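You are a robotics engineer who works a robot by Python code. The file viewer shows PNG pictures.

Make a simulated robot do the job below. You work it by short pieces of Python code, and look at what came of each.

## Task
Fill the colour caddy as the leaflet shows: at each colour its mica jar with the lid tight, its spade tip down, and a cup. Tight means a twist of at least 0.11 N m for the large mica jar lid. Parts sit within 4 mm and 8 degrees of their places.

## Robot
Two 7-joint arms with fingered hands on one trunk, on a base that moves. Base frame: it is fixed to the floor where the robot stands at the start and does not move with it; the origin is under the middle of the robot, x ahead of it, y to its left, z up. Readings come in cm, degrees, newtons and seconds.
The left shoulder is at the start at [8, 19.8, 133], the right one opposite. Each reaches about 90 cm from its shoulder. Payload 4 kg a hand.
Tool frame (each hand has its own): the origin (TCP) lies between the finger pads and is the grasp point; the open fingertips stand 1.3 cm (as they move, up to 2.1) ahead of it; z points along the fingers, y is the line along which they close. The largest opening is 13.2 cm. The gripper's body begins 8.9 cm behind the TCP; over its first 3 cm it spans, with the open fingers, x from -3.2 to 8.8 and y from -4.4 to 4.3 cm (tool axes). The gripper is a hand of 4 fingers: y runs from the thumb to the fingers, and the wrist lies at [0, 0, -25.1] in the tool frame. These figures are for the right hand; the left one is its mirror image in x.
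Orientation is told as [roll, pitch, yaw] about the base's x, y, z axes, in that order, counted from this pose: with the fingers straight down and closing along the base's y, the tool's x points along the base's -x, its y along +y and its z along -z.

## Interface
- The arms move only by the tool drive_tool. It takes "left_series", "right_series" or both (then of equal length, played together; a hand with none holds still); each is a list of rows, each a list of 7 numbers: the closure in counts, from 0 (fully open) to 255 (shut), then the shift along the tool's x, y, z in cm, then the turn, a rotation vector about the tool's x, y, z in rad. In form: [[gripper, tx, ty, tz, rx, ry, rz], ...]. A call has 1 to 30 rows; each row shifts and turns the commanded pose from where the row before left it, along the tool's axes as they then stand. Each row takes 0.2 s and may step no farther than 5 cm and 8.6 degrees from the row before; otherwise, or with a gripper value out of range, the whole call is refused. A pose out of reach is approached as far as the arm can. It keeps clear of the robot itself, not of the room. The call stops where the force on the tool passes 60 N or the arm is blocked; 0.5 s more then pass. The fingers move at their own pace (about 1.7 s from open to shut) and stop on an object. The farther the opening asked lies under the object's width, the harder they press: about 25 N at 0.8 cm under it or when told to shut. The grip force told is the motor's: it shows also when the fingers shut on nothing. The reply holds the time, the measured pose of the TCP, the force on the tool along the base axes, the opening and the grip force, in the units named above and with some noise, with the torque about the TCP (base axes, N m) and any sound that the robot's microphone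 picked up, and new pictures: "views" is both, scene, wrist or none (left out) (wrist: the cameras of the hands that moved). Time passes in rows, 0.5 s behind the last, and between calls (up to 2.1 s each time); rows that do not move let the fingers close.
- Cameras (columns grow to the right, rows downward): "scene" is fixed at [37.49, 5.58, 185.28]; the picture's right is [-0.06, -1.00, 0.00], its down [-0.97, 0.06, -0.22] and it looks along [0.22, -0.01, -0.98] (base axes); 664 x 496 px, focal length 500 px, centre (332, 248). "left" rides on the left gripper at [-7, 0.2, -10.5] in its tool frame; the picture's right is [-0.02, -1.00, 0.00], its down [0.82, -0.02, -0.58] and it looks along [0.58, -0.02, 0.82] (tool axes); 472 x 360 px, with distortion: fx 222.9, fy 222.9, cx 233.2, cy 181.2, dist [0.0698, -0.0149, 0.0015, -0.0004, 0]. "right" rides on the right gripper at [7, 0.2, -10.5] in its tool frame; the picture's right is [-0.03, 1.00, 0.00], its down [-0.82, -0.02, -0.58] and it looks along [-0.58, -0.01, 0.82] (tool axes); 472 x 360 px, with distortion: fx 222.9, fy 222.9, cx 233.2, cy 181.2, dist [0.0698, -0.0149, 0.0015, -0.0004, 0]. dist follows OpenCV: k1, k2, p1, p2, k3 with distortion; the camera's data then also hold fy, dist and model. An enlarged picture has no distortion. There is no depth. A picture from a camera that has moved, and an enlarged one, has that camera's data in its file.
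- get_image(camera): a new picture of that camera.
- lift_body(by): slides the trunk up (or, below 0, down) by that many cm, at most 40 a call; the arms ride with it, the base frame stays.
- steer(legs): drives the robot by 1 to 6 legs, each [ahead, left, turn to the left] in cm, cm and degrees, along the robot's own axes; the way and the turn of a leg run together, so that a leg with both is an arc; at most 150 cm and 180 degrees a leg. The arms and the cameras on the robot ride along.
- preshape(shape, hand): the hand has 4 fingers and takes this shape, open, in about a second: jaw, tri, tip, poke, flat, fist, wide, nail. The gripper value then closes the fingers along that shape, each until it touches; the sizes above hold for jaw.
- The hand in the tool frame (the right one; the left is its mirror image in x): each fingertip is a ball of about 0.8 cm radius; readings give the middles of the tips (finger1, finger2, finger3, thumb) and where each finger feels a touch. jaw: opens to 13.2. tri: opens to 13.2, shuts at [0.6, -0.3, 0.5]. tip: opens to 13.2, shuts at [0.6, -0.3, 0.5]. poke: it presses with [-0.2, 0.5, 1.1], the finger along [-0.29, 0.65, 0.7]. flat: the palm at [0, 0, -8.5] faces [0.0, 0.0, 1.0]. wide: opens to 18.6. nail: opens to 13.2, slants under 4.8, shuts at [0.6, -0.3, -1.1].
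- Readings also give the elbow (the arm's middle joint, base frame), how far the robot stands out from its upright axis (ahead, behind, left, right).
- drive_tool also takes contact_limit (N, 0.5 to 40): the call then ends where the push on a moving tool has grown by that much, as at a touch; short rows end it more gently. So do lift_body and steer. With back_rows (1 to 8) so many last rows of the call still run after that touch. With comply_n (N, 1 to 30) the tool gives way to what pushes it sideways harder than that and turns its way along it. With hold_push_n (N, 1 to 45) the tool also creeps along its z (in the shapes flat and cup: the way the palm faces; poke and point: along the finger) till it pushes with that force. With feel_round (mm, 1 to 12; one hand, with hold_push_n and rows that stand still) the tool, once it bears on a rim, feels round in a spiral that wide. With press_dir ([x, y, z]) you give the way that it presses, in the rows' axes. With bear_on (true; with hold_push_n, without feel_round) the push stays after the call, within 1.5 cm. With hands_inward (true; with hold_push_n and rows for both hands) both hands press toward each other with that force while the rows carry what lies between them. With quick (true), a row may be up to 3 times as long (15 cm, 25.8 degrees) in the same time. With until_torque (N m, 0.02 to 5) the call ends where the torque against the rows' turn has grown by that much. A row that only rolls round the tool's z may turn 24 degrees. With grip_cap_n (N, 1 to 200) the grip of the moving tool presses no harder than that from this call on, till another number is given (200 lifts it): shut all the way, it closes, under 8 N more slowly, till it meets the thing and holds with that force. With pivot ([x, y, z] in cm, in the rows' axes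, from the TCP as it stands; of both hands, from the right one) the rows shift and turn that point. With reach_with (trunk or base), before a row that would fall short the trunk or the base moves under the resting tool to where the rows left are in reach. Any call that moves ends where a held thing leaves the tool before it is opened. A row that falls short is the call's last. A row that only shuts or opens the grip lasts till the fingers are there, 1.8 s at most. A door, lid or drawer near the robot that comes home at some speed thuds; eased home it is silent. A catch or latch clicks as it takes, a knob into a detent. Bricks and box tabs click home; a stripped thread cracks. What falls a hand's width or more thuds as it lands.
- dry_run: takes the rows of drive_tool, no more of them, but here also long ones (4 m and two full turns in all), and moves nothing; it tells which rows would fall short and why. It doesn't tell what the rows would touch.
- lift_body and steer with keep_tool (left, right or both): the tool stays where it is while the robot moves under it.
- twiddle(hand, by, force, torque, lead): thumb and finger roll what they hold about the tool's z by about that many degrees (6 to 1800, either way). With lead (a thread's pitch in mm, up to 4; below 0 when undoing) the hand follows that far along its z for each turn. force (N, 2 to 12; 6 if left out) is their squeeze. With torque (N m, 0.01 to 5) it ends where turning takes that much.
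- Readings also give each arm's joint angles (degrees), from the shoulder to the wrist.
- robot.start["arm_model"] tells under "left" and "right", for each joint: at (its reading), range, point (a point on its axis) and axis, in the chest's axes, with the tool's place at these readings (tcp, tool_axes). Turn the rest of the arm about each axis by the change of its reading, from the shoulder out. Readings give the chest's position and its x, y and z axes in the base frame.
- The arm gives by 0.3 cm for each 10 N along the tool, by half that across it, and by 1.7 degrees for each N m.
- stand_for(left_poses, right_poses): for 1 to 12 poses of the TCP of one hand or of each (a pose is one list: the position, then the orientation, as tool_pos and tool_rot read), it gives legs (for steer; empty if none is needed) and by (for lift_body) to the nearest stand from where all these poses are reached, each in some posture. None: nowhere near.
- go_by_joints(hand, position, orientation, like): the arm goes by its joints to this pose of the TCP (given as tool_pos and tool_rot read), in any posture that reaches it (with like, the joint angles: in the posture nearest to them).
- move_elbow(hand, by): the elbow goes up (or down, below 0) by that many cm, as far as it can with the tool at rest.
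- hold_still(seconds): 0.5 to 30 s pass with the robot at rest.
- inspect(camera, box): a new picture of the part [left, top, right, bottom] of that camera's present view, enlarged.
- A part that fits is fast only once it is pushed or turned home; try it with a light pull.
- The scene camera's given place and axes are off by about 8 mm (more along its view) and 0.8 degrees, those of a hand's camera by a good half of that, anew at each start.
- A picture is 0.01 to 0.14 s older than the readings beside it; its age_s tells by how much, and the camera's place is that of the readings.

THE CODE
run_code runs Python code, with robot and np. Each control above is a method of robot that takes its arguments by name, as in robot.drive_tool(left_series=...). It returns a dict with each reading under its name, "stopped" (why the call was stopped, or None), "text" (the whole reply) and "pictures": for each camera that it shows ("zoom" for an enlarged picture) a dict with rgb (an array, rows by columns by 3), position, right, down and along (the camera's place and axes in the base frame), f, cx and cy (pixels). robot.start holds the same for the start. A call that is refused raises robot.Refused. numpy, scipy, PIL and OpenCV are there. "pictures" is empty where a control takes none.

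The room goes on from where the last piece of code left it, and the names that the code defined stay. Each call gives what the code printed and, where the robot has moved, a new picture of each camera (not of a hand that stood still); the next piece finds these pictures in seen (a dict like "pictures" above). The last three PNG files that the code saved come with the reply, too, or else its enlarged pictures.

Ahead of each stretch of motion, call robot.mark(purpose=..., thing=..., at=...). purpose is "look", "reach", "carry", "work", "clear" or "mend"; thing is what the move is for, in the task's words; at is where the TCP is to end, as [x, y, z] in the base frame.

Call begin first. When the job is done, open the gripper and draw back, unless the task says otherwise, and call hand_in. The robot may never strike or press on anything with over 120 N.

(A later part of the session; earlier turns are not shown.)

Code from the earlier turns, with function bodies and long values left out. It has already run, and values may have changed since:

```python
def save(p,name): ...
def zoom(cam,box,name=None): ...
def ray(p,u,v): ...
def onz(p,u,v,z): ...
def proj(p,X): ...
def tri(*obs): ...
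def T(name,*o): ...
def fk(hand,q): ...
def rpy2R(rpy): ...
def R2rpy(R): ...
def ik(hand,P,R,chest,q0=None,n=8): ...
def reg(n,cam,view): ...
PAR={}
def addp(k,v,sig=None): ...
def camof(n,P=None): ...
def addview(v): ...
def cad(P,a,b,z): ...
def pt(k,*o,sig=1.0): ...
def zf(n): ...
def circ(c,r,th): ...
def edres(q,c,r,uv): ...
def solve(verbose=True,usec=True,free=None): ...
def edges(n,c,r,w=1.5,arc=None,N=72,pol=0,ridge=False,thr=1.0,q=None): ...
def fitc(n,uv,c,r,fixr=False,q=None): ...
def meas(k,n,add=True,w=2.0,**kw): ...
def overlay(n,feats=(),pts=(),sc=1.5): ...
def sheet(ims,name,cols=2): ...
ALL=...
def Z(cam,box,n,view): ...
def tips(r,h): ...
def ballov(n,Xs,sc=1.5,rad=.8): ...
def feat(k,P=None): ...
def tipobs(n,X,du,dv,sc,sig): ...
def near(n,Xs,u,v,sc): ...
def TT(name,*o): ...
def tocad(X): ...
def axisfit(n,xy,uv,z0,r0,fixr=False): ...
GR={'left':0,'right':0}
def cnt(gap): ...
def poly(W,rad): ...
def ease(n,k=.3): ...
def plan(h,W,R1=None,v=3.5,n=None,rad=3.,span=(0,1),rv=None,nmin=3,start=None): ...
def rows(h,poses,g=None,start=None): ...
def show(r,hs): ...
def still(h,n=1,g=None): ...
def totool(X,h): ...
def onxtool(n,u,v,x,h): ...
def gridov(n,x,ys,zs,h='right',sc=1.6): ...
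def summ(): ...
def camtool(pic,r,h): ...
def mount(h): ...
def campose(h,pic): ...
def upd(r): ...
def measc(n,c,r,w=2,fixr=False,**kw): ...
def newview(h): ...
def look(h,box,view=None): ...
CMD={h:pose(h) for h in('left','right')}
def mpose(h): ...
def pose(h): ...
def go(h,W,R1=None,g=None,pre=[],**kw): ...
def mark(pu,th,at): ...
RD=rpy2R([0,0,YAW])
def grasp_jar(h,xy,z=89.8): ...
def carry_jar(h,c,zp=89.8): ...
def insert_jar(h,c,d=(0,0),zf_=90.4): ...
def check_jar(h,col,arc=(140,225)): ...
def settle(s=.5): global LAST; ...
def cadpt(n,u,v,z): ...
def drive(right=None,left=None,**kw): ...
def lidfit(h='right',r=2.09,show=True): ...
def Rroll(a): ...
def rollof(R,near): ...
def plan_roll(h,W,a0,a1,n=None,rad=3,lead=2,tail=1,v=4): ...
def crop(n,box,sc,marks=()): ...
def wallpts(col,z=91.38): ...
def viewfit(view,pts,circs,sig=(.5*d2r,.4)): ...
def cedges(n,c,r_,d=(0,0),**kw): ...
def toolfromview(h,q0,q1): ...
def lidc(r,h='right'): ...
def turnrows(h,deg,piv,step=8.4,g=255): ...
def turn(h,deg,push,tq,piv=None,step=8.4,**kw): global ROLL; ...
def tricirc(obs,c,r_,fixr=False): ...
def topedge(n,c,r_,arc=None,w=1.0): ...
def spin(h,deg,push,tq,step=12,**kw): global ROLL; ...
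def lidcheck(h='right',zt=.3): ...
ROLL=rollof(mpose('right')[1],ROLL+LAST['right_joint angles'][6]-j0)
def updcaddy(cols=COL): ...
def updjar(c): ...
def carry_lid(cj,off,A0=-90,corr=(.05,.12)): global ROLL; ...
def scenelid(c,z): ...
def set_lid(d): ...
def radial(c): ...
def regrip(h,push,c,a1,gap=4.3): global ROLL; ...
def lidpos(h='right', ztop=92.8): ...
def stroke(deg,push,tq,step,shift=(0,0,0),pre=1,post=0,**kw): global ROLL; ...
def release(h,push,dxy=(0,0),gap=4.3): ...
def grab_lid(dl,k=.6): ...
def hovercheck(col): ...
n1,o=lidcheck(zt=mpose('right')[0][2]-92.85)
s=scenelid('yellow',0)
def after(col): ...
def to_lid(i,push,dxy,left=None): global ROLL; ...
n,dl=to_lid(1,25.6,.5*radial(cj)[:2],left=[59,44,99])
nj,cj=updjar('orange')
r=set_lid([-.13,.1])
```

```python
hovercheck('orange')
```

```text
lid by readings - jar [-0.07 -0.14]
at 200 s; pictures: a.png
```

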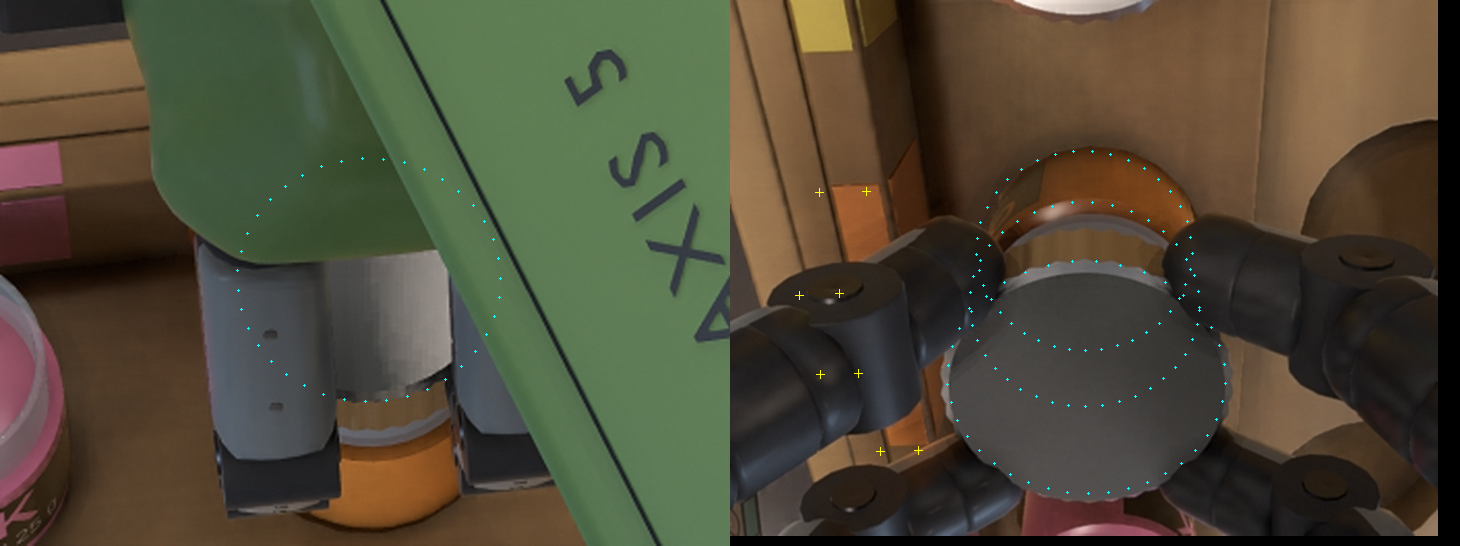

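```python
R=pose('right')[1];d=R.T@np.array([-.2,-.1,0])/3
r=drive([[255,float(d[0]),float(d[1]),0,0,0,0]]*3+still('right',5,255),hold_push_n=4,gain=0)
hovercheck('orange')
```

```text
right t 202.3 pos [80.27, 3.18, 93.06] rot [-0.3, 0.2, 93.6] F [0.1, 0.5, 2.9] T [0.0, -0.04, -0.03] gap 2.75 grip 12.8 q [-23.8, 32.0, 39.3, 27.5, 137.7, 122.0, -21.9]
  | left_mean force: [-0.08, -0.08, -0.08]
  | right_mean force: [-0.13, 0.12, 3.13]
  | right_touch: [[1.5, 1.57, 0.28], [-1.56, 1.49, 0.23], [-1.47, -1.62, 0.29], [1.53, -1.69, 0.41]]
  | right joints allow a turn about the tool's z of: [200.0, -150.0]
  meas right [80.41  3.05 93.14] [-0.29  0.24 93.41] err [ 0.22 -0.07  0.  ] [-0.17 -0.28 -0.32]
lid by readings - jar [-0.17 -0.28]
at 202 s; pictures: scene, right, a.png
```

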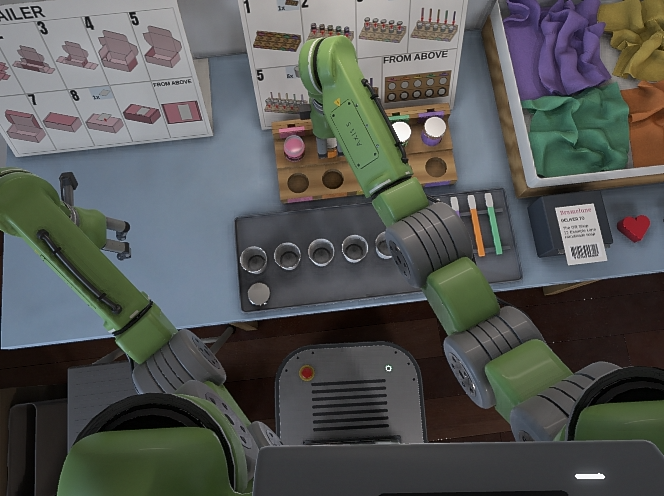

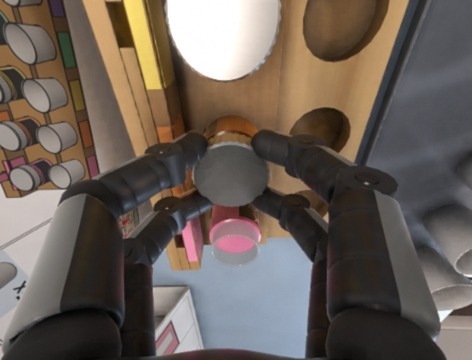

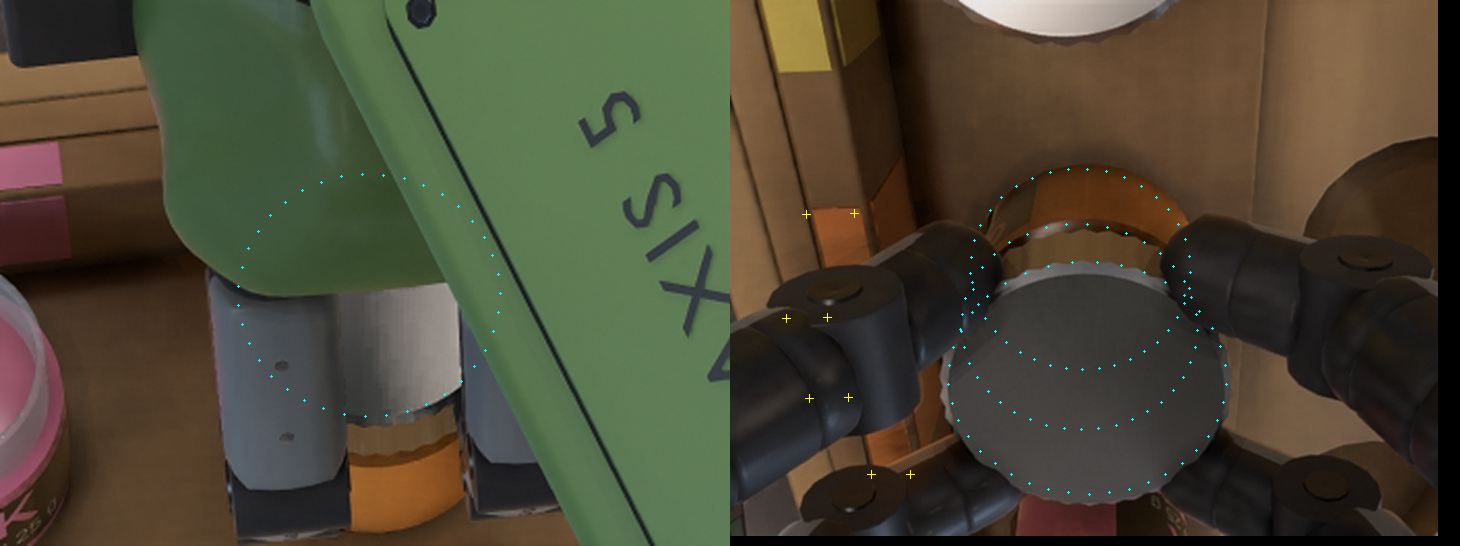

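```python
mark('work','lid on the orange mica jar',np.r_[cj[:2],92.7])
r=stroke(194,8,.07,15,-.05*radial(cj))
assert not r['stopped']
r=regrip('right',r['right_contact_force'][2],np.r_[cj[:2]-[.2,.15],92.95],-200)
n1,o=lidcheck(zt=mpose('right')[0][2]-92.85);s=scenelid('orange',0)
sheet([o,overlay(s,[(np.r_[cj[:2],92.8],2.1)],sc=1.1)],'a.png')
```

```text
right t 205.7 pos [80.21, 3.1, 92.94] rot [0.2, 0.0, -100.1] F [0.3, 0.3, 7.2] T [0.06, 0.01, -0.02] gap 2.73 grip 13.1 q [-23.7, 39.4, 14.1, 52.2, 130.7, 133.3, 164.5]
  | right_touch: [[1.45, 1.62, 0.49], [-1.54, 1.56, 0.32], [-1.54, -1.47, 0.29], [1.48, -1.61, 0.42]]
  | right joints allow a turn about the tool's z of: [0.0, -350.0]
  meas right [80.38  3.09 92.85] [   0.18    0.03 -100.14] err [ 0.24 -0.    0.  ] [ 0.04 -0.16  0.13]
roll 103.91194493920696 lid in tool (array([0.07, 0.02, 0.3 ]), np.float64(2.5928289748615794)) [[1.85, 1.91, 0.4], [-1.76, 1.85, 0.35], [-1.76, -1.82, 0.35], [1.8, -1.91, 0.37]]
right t 210.2 pos [80.36, 3.0, 92.97] rot [0.1, -0.1, -156.1] F [-0.1, 0.0, -0.7] T [-0.01, -0.01, 0.0] gap 4.22 grip 0.0 q [-23.6, 32.1, 46.1, 16.5, 141.1, 116.3, -129.2]
  | right joints allow a turn about the tool's z of: [310.0, -40.0]
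  meas right [80.5   2.98 93.01] [  -0.01   -0.18 -156.05] err [ 0.2  -0.14  0.06] [-0.06  0.17  0.17]
at 210 s; pictures: scene, right, a.png
```

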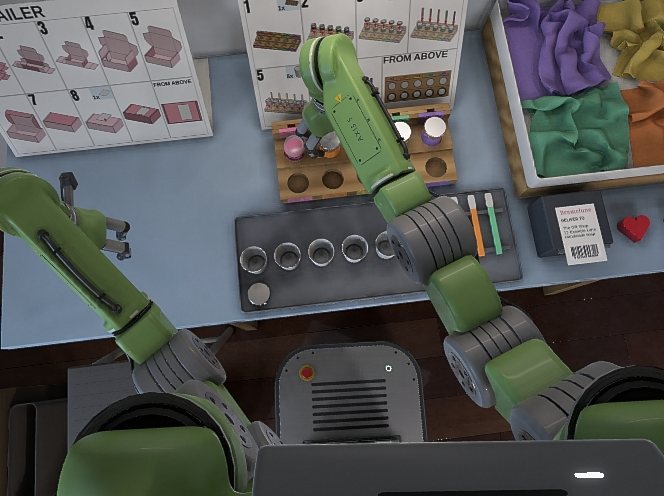

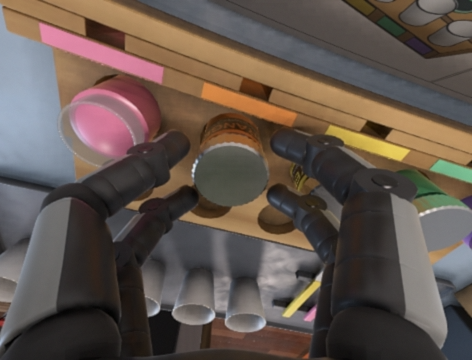

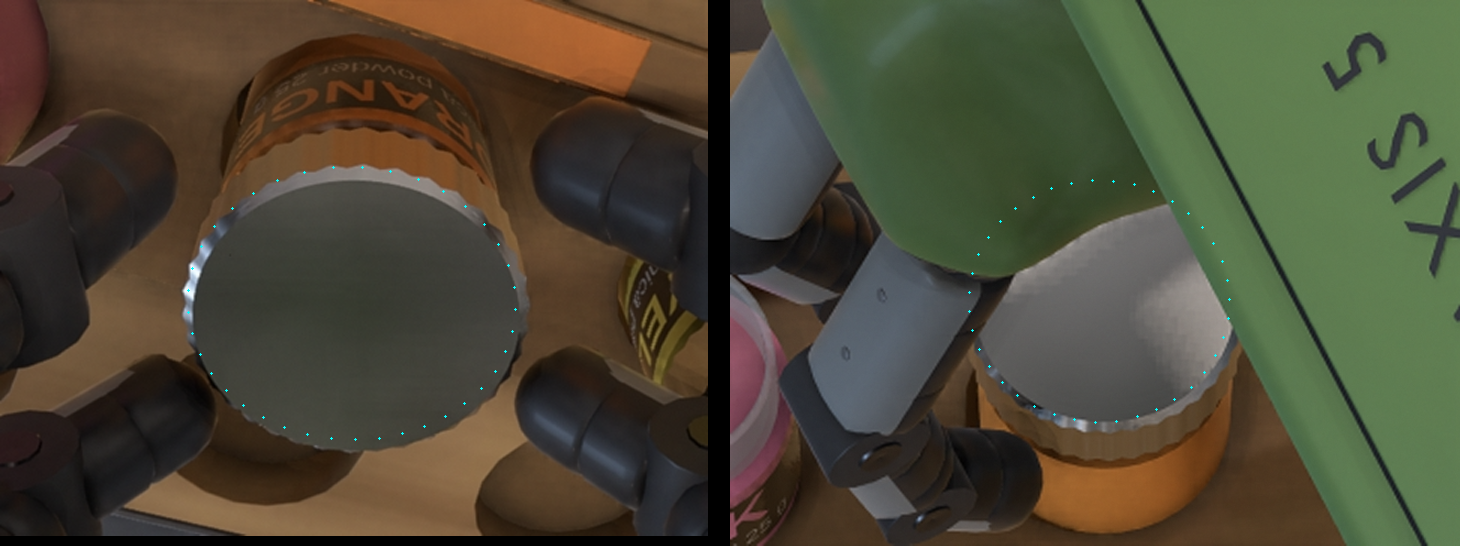

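```python
r=drive([[cnt(4.3),-.1,.03,0,0,0,0]]+still('right',1,255),grip_cap_n=15,gain=0)
print(lidc(r),r['right_fingertips'])
r=stroke(282,12,.06,12,-.2*radial(cj))
after('orange')
```

```text
right t 211.9 pos [80.28, 3.14, 92.98] rot [0.0, -0.2, -156.4] F [-0.6, 0.7, -0.2] T [0.03, -0.01, -0.02] gap 2.45 grip 10.4 q [-23.6, 31.7, 46.4, 16.7, 141.1, 116.4, -129.0]
  | right_touch: [[1.47, 1.51, 0.56], [-1.39, 1.73, 0.38], [-1.45, -1.62, 0.32], [1.59, -1.54, 0.54]]
  | right joints allow a turn about the tool's z of: [310.0, -40.0]
  meas right [80.28  3.   92.93] [   0.1    -0.09 -156.39] err [-0.08  0.04 -0.06] [-0.09 -0.08 -0.28]
(array([-0.07,  0.03,  0.3 ]), np.float64(2.6499821458662347)) [[1.81, 1.91, 0.41], [-1.8, 2.03, 0.52], [-1.74, -2.03, 0.54], [1.94, -1.69, 0.5]]
right t 217.6 pos [80.4, 3.06, 92.46] rot [0.3, 0.3, -67.8] F [0.3, 0.7, 2.9] T [-0.01, 0.02, -0.04] gap 2.42 grip 15.2 q [-23.6, 39.3, 13.6, 52.4, 131.7, 132.3, 132.8]
STOPPED: stopped in row 25 (right hand): the torque grew by the amount asked; the commanded pose is now the measured one
  | right_touch: [[1.46, 1.53, 0.36], [-1.45, 1.62, 0.35], [-1.54, -1.55, 0.44], [1.41, -1.32, 0.51]]
  | right joints allow a turn about the tool's z of: [40.0, -320.0]
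  | stopped in row 25 (right hand): the torque grew by the amount asked; the commanded pose is now the measured one
  meas right [80.39  3.08 92.43] [  0.54   0.29 -67.79] err [ 0.22  0.2  -0.  ] [ 0.52 -0.51  0.03]
roll 71.5650540133231 lid in tool (array([-0.04, -0.03,  0.3 ]), np.float64(2.601332493940045)) [[1.75, 1.88, 0.38], [-1.79, 1.88, 0.42], [-1.78, -1.98, 0.39], [1.94, -1.69, 0.5]]
at 218 s; pictures: scene, right, a.png
```

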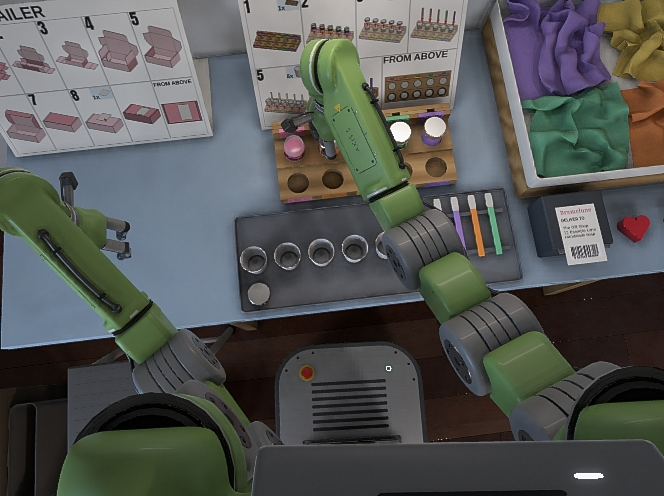

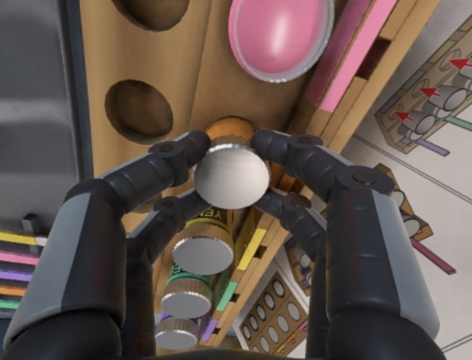

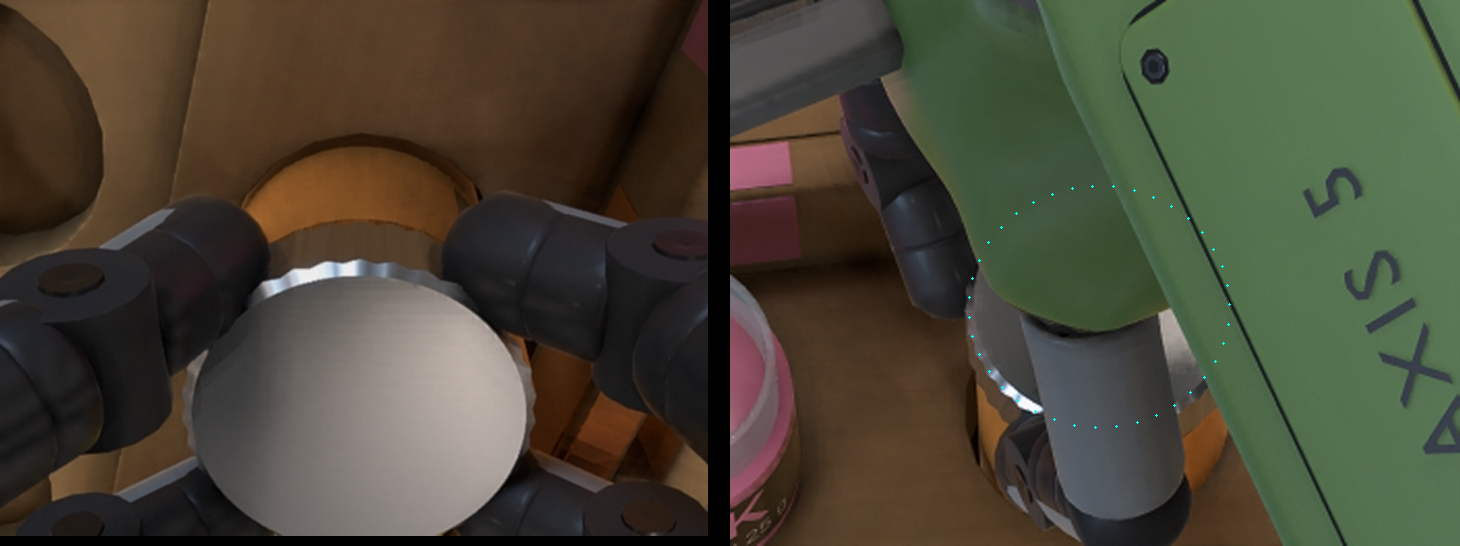

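```python
r=stroke(17,26,.21,2.9,-.5*radial(cj),pre=4,post=2,grip_cap_n=22)
after('orange')
```

```text
right t 221.0 pos [80.37, 3.18, 92.17] rot [1.3, 0.6, -84.4] F [1.7, -0.2, 26.5] T [-0.02, -0.05, 0.16] gap 2.51 grip 21.9 q [-23.6, 39.6, 11.3, 54.4, 132.7, 130.7, 150.5]
  | left_mean force: [-0.23, -0.09, 0.5]
  | right_mean force: [0.12, -0.67, 25.48]
  | right_touch: [[1.53, 1.54, 0.4], [-1.46, 1.59, 0.37], [-1.48, -1.55, 0.28], [1.77, -1.29, 0.37]]
  | right joints allow a turn about the tool's z of: [20.0, -330.0]
  meas right [80.37  3.32 92.23] [  1.42   0.59 -84.46] err [0.44 0.44 0.01] [ 0.25 -0.97  0.32]
roll 88.23206115511431 lid in tool (array([0. , 0. , 0.3]), np.float64(2.578132390026164)) [[1.82, 1.8, 0.41], [-1.79, 1.88, 0.42], [-1.83, -1.79, 0.39], [2.03, -1.62, 0.38]]
at 221 s; pictures: scene, right, a.png
```

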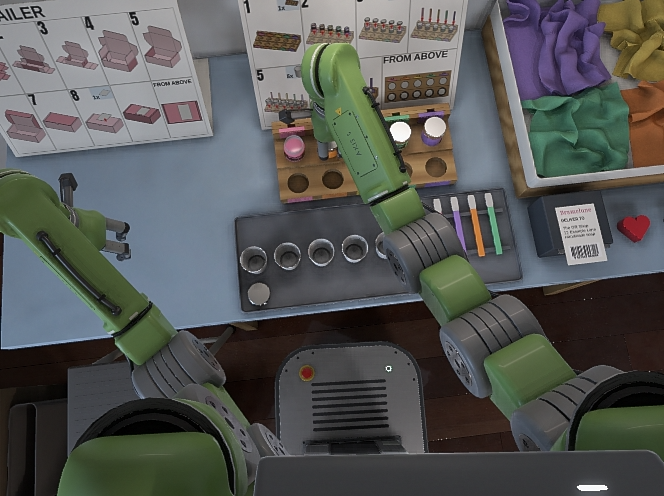

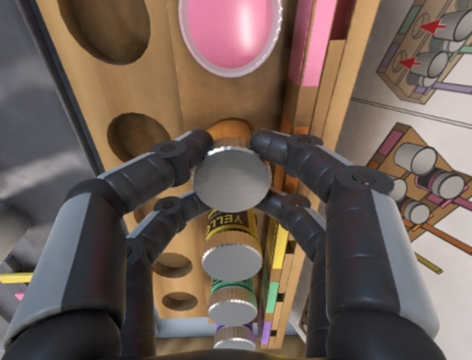

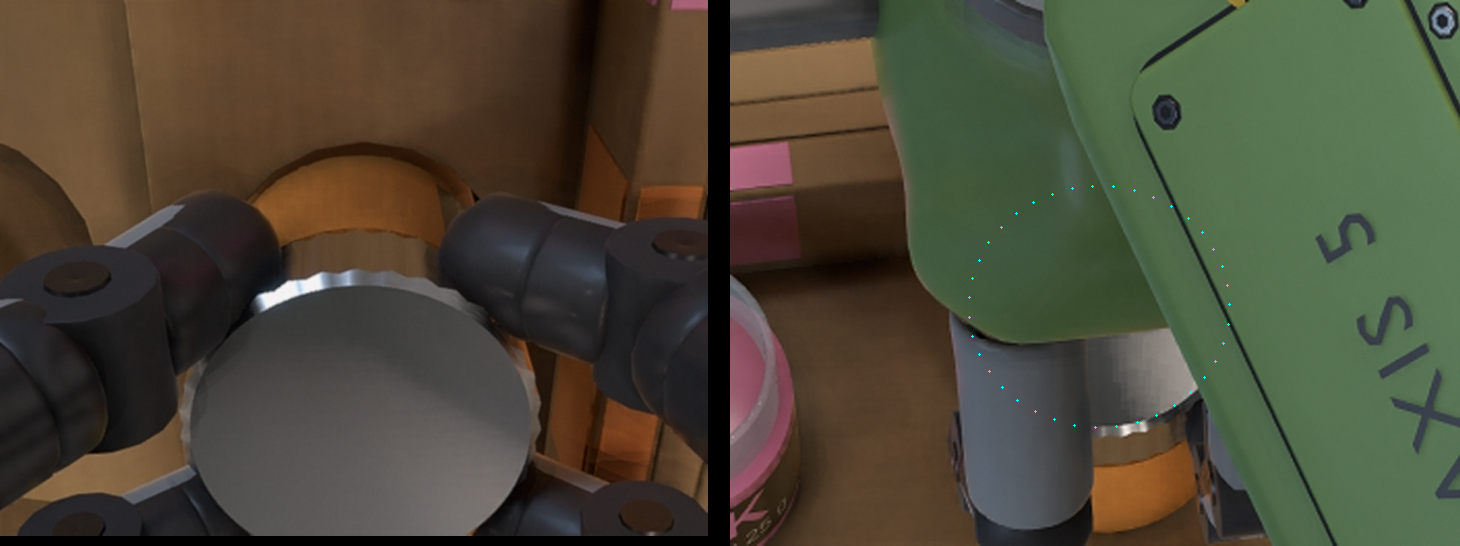

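```python
n,dl=to_lid(0,25.5,.5*radial(cj)[:2])
updcaddy();nj,cj=updjar('pink')
sheet([overlay(n,ALL),overlay(nj,[(cj,1.8)],sc=1.1)],'a.png')
```

```text
lid_0 z166 d [-0. -0.] r 2.22 n 65 72 rms 0.11
right t 222.5 pos [80.26, 3.18, 92.64] rot [0.3, 0.4, -84.8] F [0.2, -0.8, 0.3] T [-0.01, 0.02, 0.0] gap 4.03 grip 0.0 q [-23.6, 40.0, 11.9, 53.6, 131.4, 132.8, 149.5]
  | right_touch: [-, [-1.95, 3.15, 1.17], -, -]
  | right joints allow a turn about the tool's z of: [20.0, -330.0]
  meas right [80.47  3.17 92.48] [  0.32   0.36 -84.82] err [0.08 0.09 0.16] [-0.09  0.1  -0.03]
right t 226.2 pos [51.07, 18.68, 88.29] rot [0.1, -0.1, 3.6] F [0.5, 0.1, 0.3] T [0.03, 0.02, -0.01] gap 4.18 grip 0.1 q [-59.1, 3.9, 36.3, 70.4, 123.9, 142.8, 89.4]
  | right joints allow a turn about the tool's z of: [90.0, -280.0]
  meas right [51.25 18.68 88.33] [ 0.02 -0.03  3.61] err [ 0.11 -0.08  0.13] [ 0.02 -0.03 -0.16]
[51.14 18.76 88.2 ]
  measc z167 [51.23 18.8  86.44] r 2.11 n 66 67
lid - tool [-0.02  0.12]
caddy ['pink', 'orange', 'yellow', 'green', 'purple'] [81.03 -3.85] 3.9516387464574385 moved [-0. -0.]
  measc z170 [79.94 10.41 92.42] r 1.80 n 29 34
pink rim - hole [-0.1 -0.1]
at 226 s; pictures: scene, right, a.png
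```

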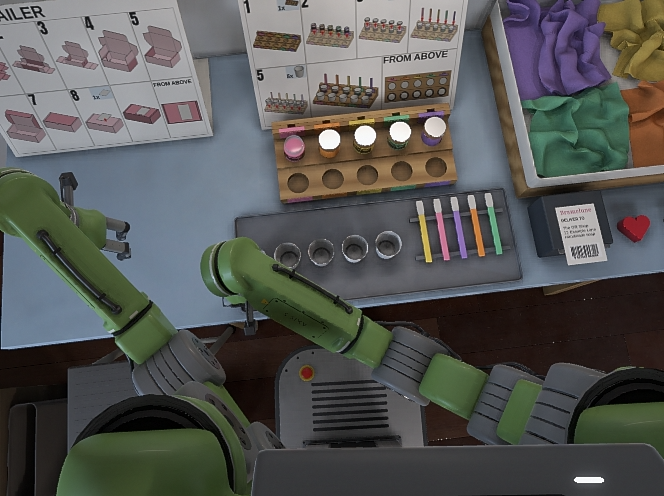

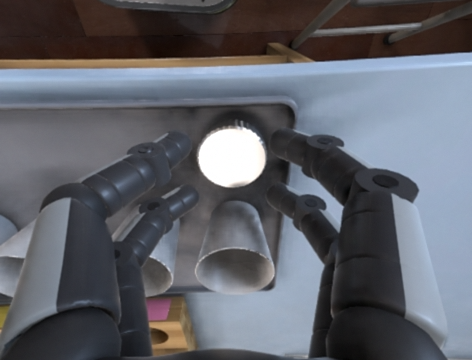

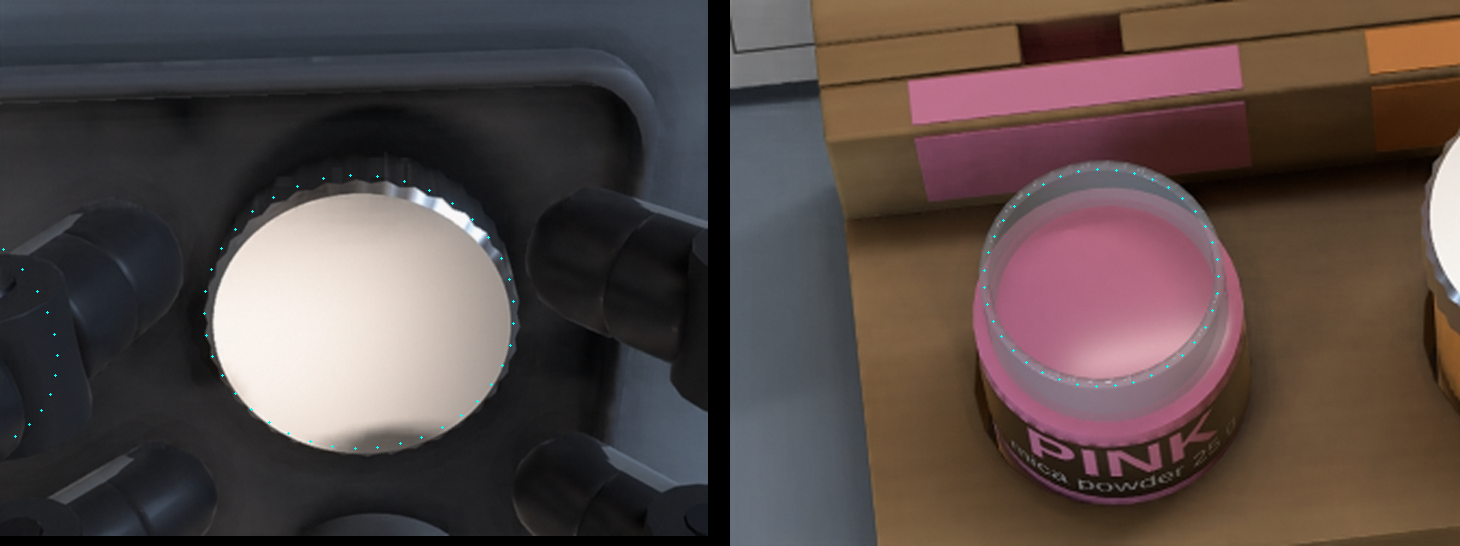

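```python
GR['right']=cnt(3.85)
c=grab_lid(dl)
r=carry_lid(cj,[0,.04],corr=(.16,.17))
hovercheck('pink')
```

```text
right t 228.2 pos [51.15, 18.77, 86.74] rot [0.1, -0.1, 3.6] F [0.2, 0.0, 0.0] T [-0.01, 0.04, 0.0] gap 2.7 grip 12.7 q [-59.3, 5.0, 32.8, 70.7, 126.9, 138.8, 92.6]
  | right_touch: [[1.47, 1.63, 0.33], [-1.47, 1.57, 0.23], [-1.52, -1.65, 0.32], [1.55, -1.58, 0.38]]
  | right joints allow a turn about the tool's z of: [80.0, -280.0]
  meas right [51.19 18.95 86.62] [ 0.08 -0.13  3.59] err [-0.    0.17 -0.12] [ 0.09 -0.12 -0.19]
[0.08 0.01 0.3 ] 2.6502799215655553 [[1.8, 2.0, 0.37], [-1.8, 1.9, 0.37], [-1.78, -1.85, 0.39], [1.91, -1.94, 0.44]]
right t 232.5 pos [79.58, 10.31, 94.17] rot [0.3, 0.1, 93.7] F [0.1, 0.5, 0.1] T [0.01, 0.0, 0.02] gap 2.71 grip 13.2 q [-30.3, 44.1, 28.4, 22.9, 140.6, 117.5, -13.0]
  | right_touch: [[1.5, 1.51, 0.28], [-1.51, 1.47, 0.18], [-1.5, -1.63, 0.31], [1.49, -1.49, 0.27]]
  | right joints allow a turn about the tool's z of: [190.0, -160.0]
  meas right [79.59 10.26 94.15] [ 0.2   0.09 93.63] err [-0.23  0.02 -0.05] [-0.1   0.19 -0.14]
[79.82 10.24 94.2 ] (array([ 0.06, -0.02,  0.3 ]), np.float64(2.630860956123161)) [[1.74, 1.95, 0.38], [-1.8, 1.9, 0.37], [-1.78, -1.85, 0.39], [1.91, -1.94, 0.44]]
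lid by readings - jar [-0.4  -0.21]
at 232 s; pictures: scene, right, a.png
```

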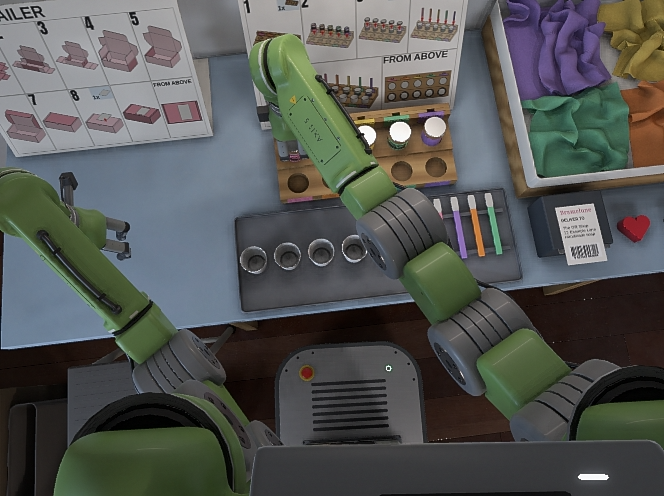

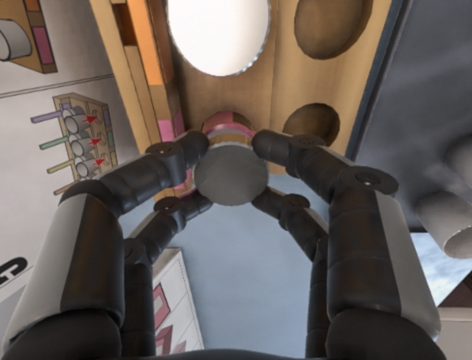

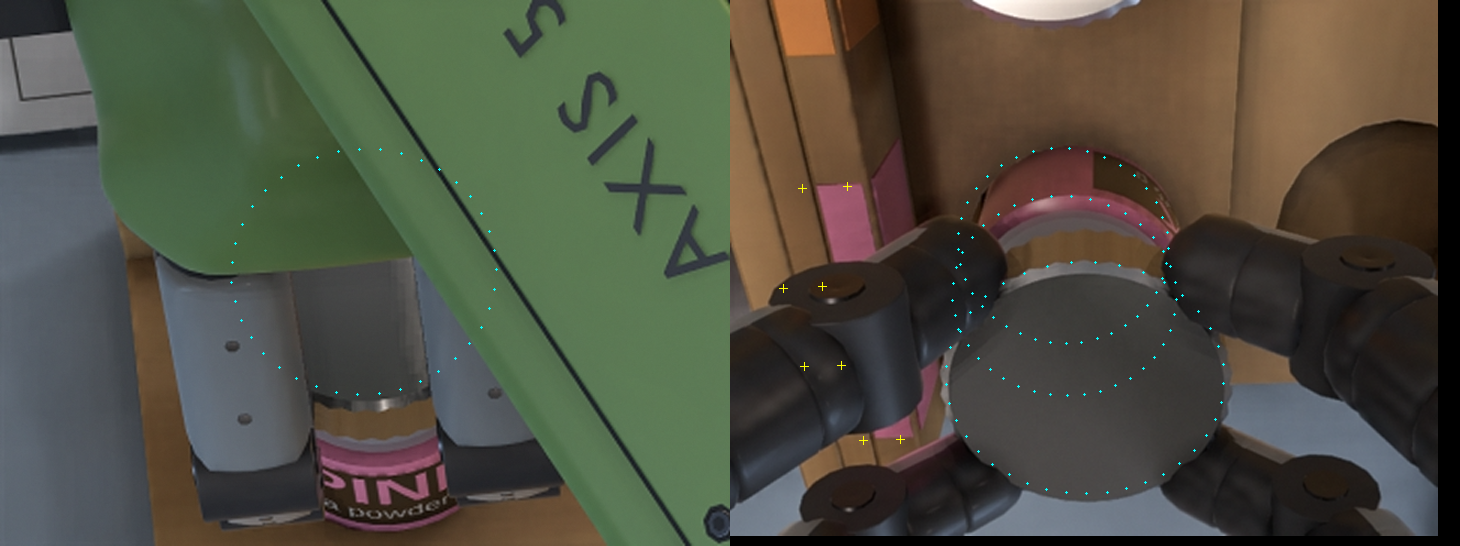

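```python
r=set_lid([.08,0])
if mpose('right')[0][2]<93.3:
    mark('work','lid on the pink mica jar',np.r_[cj[:2],92.7])
    r=stroke(180,8,.07,15,-.18*radial(cj))
    assert not r['stopped']
    r=regrip('right',r['right_contact_force'][2],np.r_[cj[:2]-[.2,.17],92.95],-215)
    n1,o=lidcheck(zt=mpose('right')[0][2]-92.85);s=scenelid('pink',0)
    sheet([o,overlay(s,[(np.r_[cj[:2],92.8],2.1)],sc=1.1)],'a.png')
else: hovercheck('pink')
```

```text
right t 234.1 pos [79.89, 10.47, 93.08] rot [0.3, -0.1, 93.7] F [0.6, -0.7, 1.1] T [0.03, -0.02, -0.01] gap 2.59 grip 13.2 q [-30.2, 45.2, 25.7, 23.0, 141.9, 115.1, -11.7]
STOPPED: stopped in row 5 (right hand): the force on the tool changed by as much as was asked; the commanded pose now lies on the row's line, as far along as the tool got
  | right_touch: [[1.51, 1.51, 0.35], [-1.55, 1.53, 0.42], [-1.46, -1.41, 0.26], [1.56, -1.54, 0.3]]
  | right joints allow a turn about the tool's z of: [190.0, -160.0]
  | stopped in row 5 (right hand): the force on the tool changed by as much as was asked; the commanded pose now lies on the row's line, as far along as the tool got
  meas right [80.04 10.39 93.17] [ 0.28 -0.11 93.61] err [ 0.22  0.15 -0.  ] [ 0.1   0.27 -0.16]
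(array([ 0.06, -0.02,  0.3 ]), np.float64(2.630860956123161)) [[1.74, 1.95, 0.38], [-1.8, 1.9, 0.37], [-1.78, -1.85, 0.39], [1.91, -1.94, 0.44]]
right t 237.2 pos [79.87, 10.33, 92.88] rot [0.4, -0.1, -86.0] F [1.6, -0.4, 8.5] T [-0.01, 0.03, 0.01] gap 2.64 grip 13.0 q [-30.3, 49.5, 6.9, 43.1, 137.3, 122.8, 163.7]
  | right_touch: [[1.5, 1.51, 0.27], [-1.47, 1.42, 0.41], [-1.5, -1.55, 0.38], [1.54, -1.48, 0.45]]
  | right joints allow a turn about the tool's z of: [0.0, -340.0]
  meas right [79.8  10.37 92.92] [  0.34  -0.02 -86.04] err [ 0.13  0.21 -0.  ] [ 0.01 -0.36  0.2 ]
roll 89.81768207741362 lid in tool (array([0.01, 0.02, 0.3 ]), np.float64(2.6001265638384674)) [[1.74, 1.95, 0.38], [-1.8, 1.9, 0.37], [-1.78, -1.85, 0.39], [1.91, -1.77, 0.41]]
right t 241.7 pos [79.87, 10.41, 92.95] rot [0.1, -0.1, -141.3] F [0.3, 0.4, 0.4] T [0.0, 0.02, -0.01] gap 4.23 grip 0.0 q [-30.3, 44.7, 30.5, 16.7, 143.4, 112.0, -135.1]
  | right joints allow a turn about the tool's z of: [310.0, -40.0]
  meas right [79.86 10.34 92.94] [   0.03   -0.02 -141.24] err [ 0.12  0.1  -0.01] [-0.03 -0.   -0.02]
at 242 s; pictures: scene, right, a.png
```

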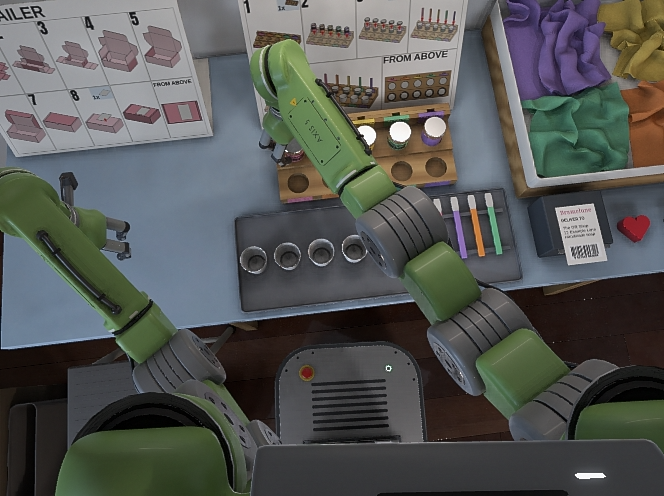

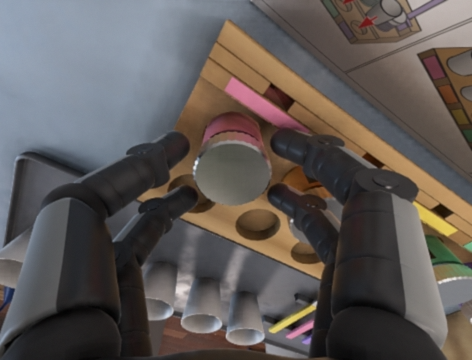

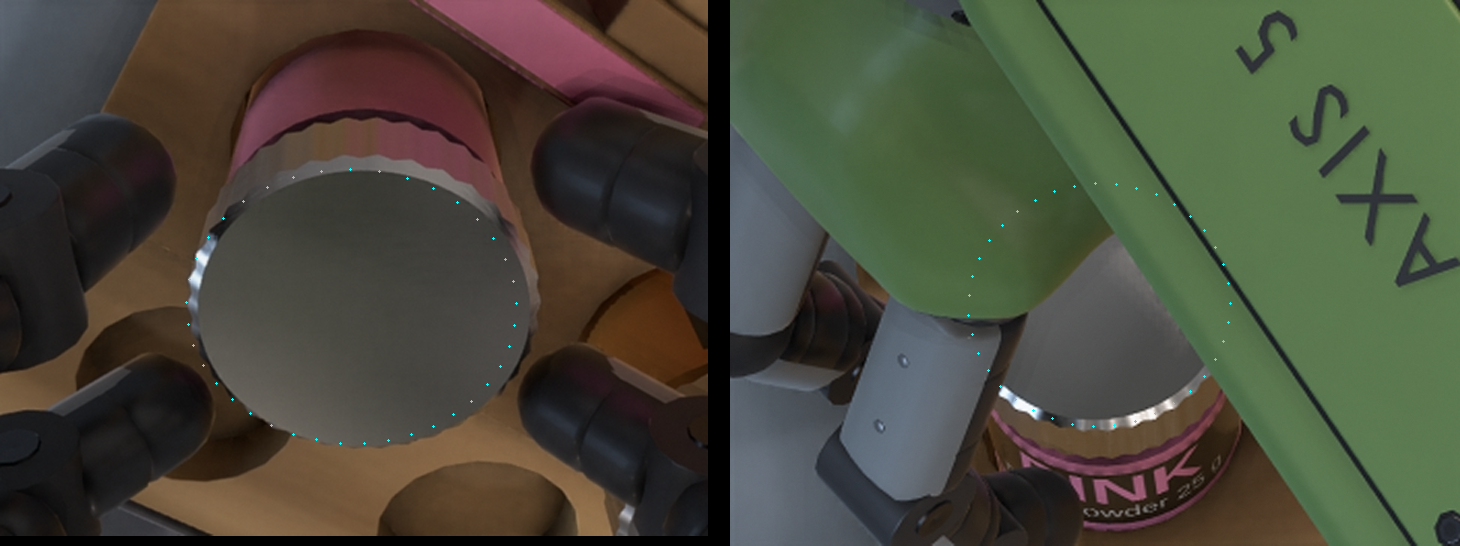

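```python
r=drive([[cnt(4.3),0,.11,0,0,0,0]]+still('right',1,255),grip_cap_n=15,gain=0)
print(lidc(r),r['right_fingertips'])
r=stroke(290,12,.06,12,-.2*radial(cj))
after('pink')
```

```text
right t 243.5 pos [79.79, 10.23, 93.03] rot [0.1, -0.1, -141.3] F [0.9, 1.3, -0.1] T [0.07, -0.01, 0.0] gap 2.53 grip 15.1 q [-30.2, 43.9, 31.5, 16.8, 143.3, 112.4, -135.5]
  | right_touch: [[1.52, 1.56, 0.42], [-1.5, 1.51, 0.47], [-1.6, -1.38, 0.53], [1.44, -1.58, 0.5]]
  | right joints allow a turn about the tool's z of: [310.0, -40.0]
  meas right [79.77 10.2  93.1 ] [  -0.03   -0.02 -141.24] err [-0.12 -0.02  0.16] [ 0.04  0.03 -0.  ]
(array([0.11, 0.04, 0.3 ]), np.float64(2.632247852918065)) [[1.84, 1.99, 0.38], [-1.9, 1.78, 0.4], [-1.75, -1.78, 0.51], [1.91, -1.92, 0.49]]
right t 249.7 pos [80.13, 10.18, 92.64] rot [0.5, 0.2, -71.4] F [-0.8, -0.2, 4.0] T [0.02, -0.02, 0.0] gap 2.5 grip 15.0 q [-30.1, 51.1, 3.0, 45.8, 137.3, 123.2, 148.5]
STOPPED: stopped in row 26 (right hand): the torque grew by the amount asked; the commanded pose is now the measured one
  | right_touch: [[1.53, 1.61, 0.44], [-1.48, 1.53, 0.52], [-1.51, -1.43, 0.45], [1.56, -1.66, 0.51]]
  | right joints allow a turn about the tool's z of: [20.0, -330.0]
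  | stopped in row 26 (right hand): the torque grew by the amount asked; the commanded pose is now the measured one
  meas right [80.07 10.27 92.43] [  0.56   0.13 -71.31] err [ 0.35  0.16 -0.  ] [ 0.33 -0.49 -0.07]
roll 75.08396084528323 lid in tool (array([0.16, 0.01, 0.3 ]), np.float64(2.602890212810092)) [[1.84, 1.99, 0.38], [-1.78, 1.75, 0.54], [-1.75, -1.76, 0.41], [1.91, -1.92, 0.49]]
at 250 s; pictures: scene, right, a.png
```

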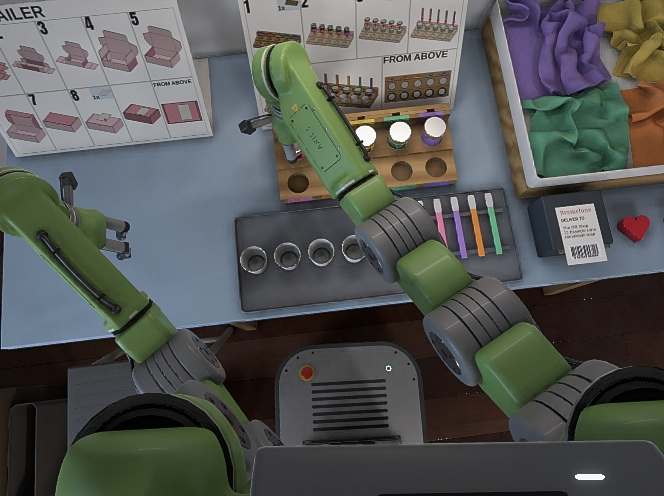

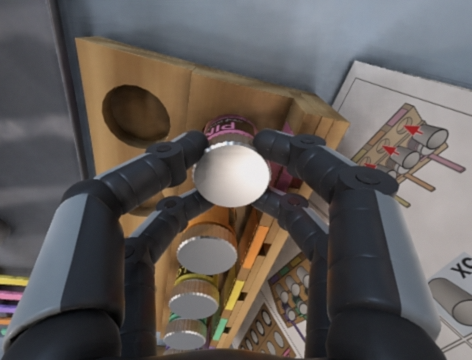

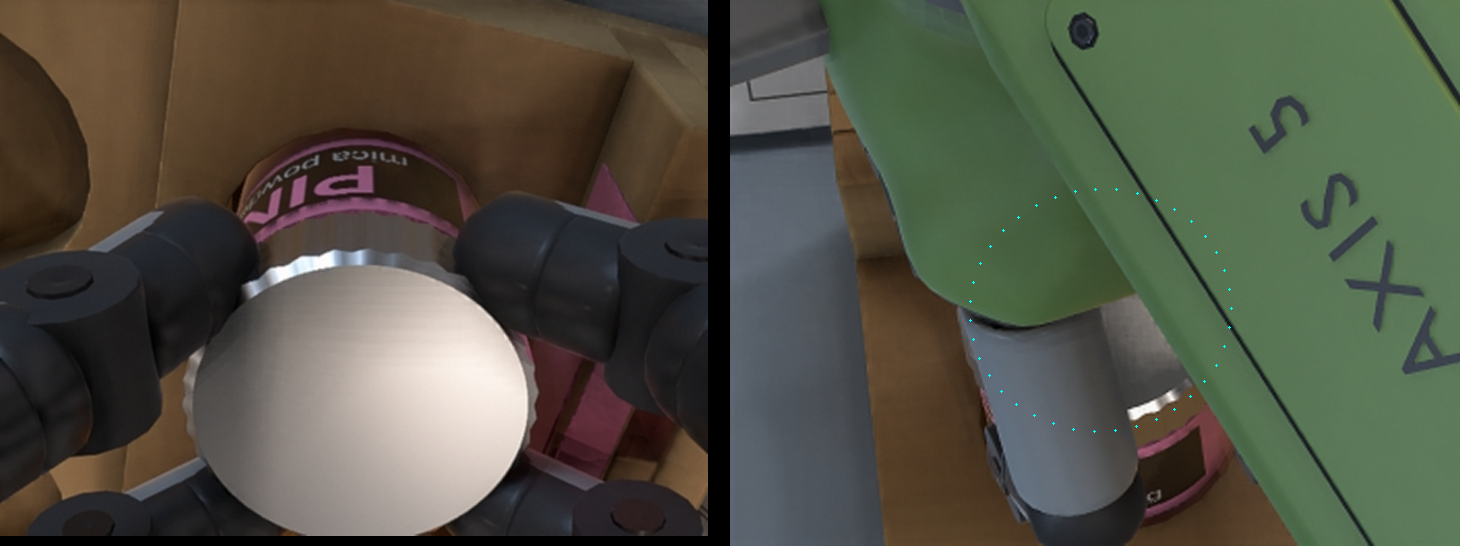

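```python
r=stroke(17,26,.21,2.9,-.55*radial(cj)+[-.12,0,0],pre=4,post=2,grip_cap_n=22)
after('pink')
```

```text
right t 253.0 pos [79.83, 10.2, 92.17] rot [1.8, 0.8, -87.8] F [1.2, 0.5, 26.7] T [0.0, 0.01, 0.12] gap 2.62 grip 22.5 q [-30.1, 50.1, 2.2, 47.9, 137.9, 121.9, 165.9]
  | left_mean force: [-0.28, -0.2, -0.17]
  | right_mean force: [0.68, -1.13, 25.97]
  | right_touch: [[1.47, 1.57, 0.42], [-1.51, 1.48, 0.4], [-1.45, -1.25, 0.42], [1.74, -1.39, 0.38]]
  | right joints allow a turn about the tool's z of: [0.0, -350.0]
  meas right [79.94 10.22 92.13] [  1.69   0.72 -87.91] err [0.47 0.22 0.01] [ 0.47 -1.18  0.39]
roll 91.6872448417577 lid in tool (array([0.14, 0.  , 0.3 ]), np.float64(2.598981700415736)) [[1.84, 1.99, 0.38], [-1.79, 1.72, 0.47], [-1.86, -1.67, 0.23], [2.1, -1.69, 0.48]]
at 253 s; pictures: scene, right, a.png
```

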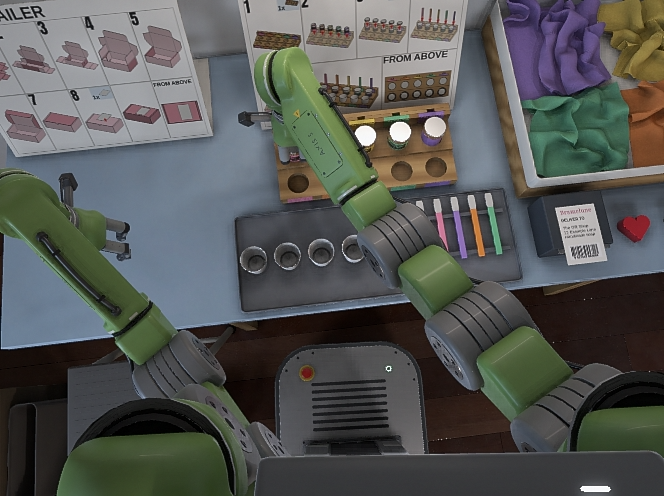

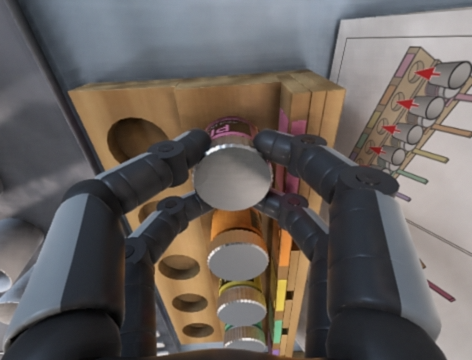

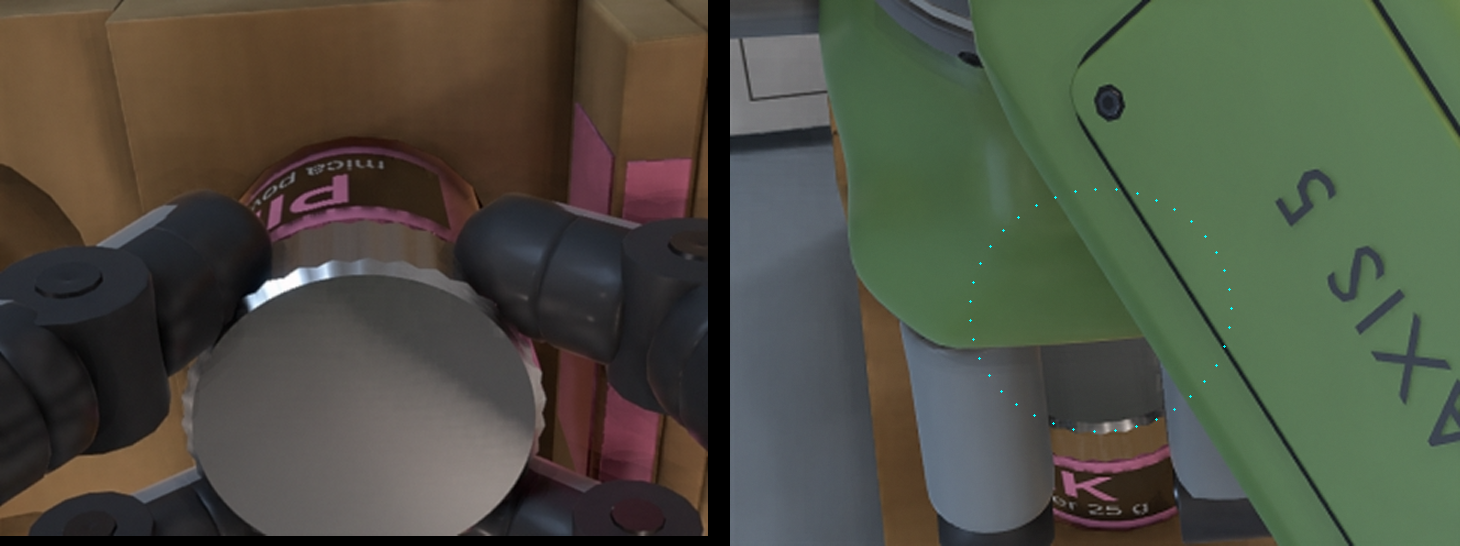

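```python
r=stroke(5,26,.12,2.5,(0,0,0),pre=0,post=2)
r2=robot.hold_still(seconds=.5);print(r2['right_ft_torque'],r2['right_mean force']);LAST=r2
after('pink')
```

```text
right t 254.0 pos [79.84, 10.21, 92.15] rot [1.4, 0.8, -93.0] F [0.5, 0.3, 24.8] T [-0.02, -0.08, 0.18] gap 2.62 grip 21.9 q [-30.1, 50.4, 1.8, 47.9, 137.9, 122.0, 171.0]
  | left_mean force: [-0.43, 0.29, 0.03]
  | right_mean force: [0.35, 0.45, 25.38]
  | right_touch: [[1.47, 1.62, 0.48], [-1.58, 1.51, 0.36], [-1.49, -1.29, 0.27], [1.71, -1.36, 0.41]]
  | right joints allow a turn about the tool's z of: [0.0, -350.0]
  meas right [79.91 10.29 92.18] [  1.39   0.89 -93.02] err [0.44 0.29 0.01] [ 0.51 -0.94  0.28]
roll 96.79120498931611 lid in tool (array([0.14, 0.  , 0.3 ]), np.float64(2.598981700415736)) [[1.84, 1.99, 0.38], [-1.79, 1.72, 0.47], [-1.86, -1.67, 0.23], [2.1, -1.69, 0.48]]
[-0.02, -0.03, 0.18] [0.58, 0.2, 25.22]
at 255 s; pictures: scene, right, a.png
```

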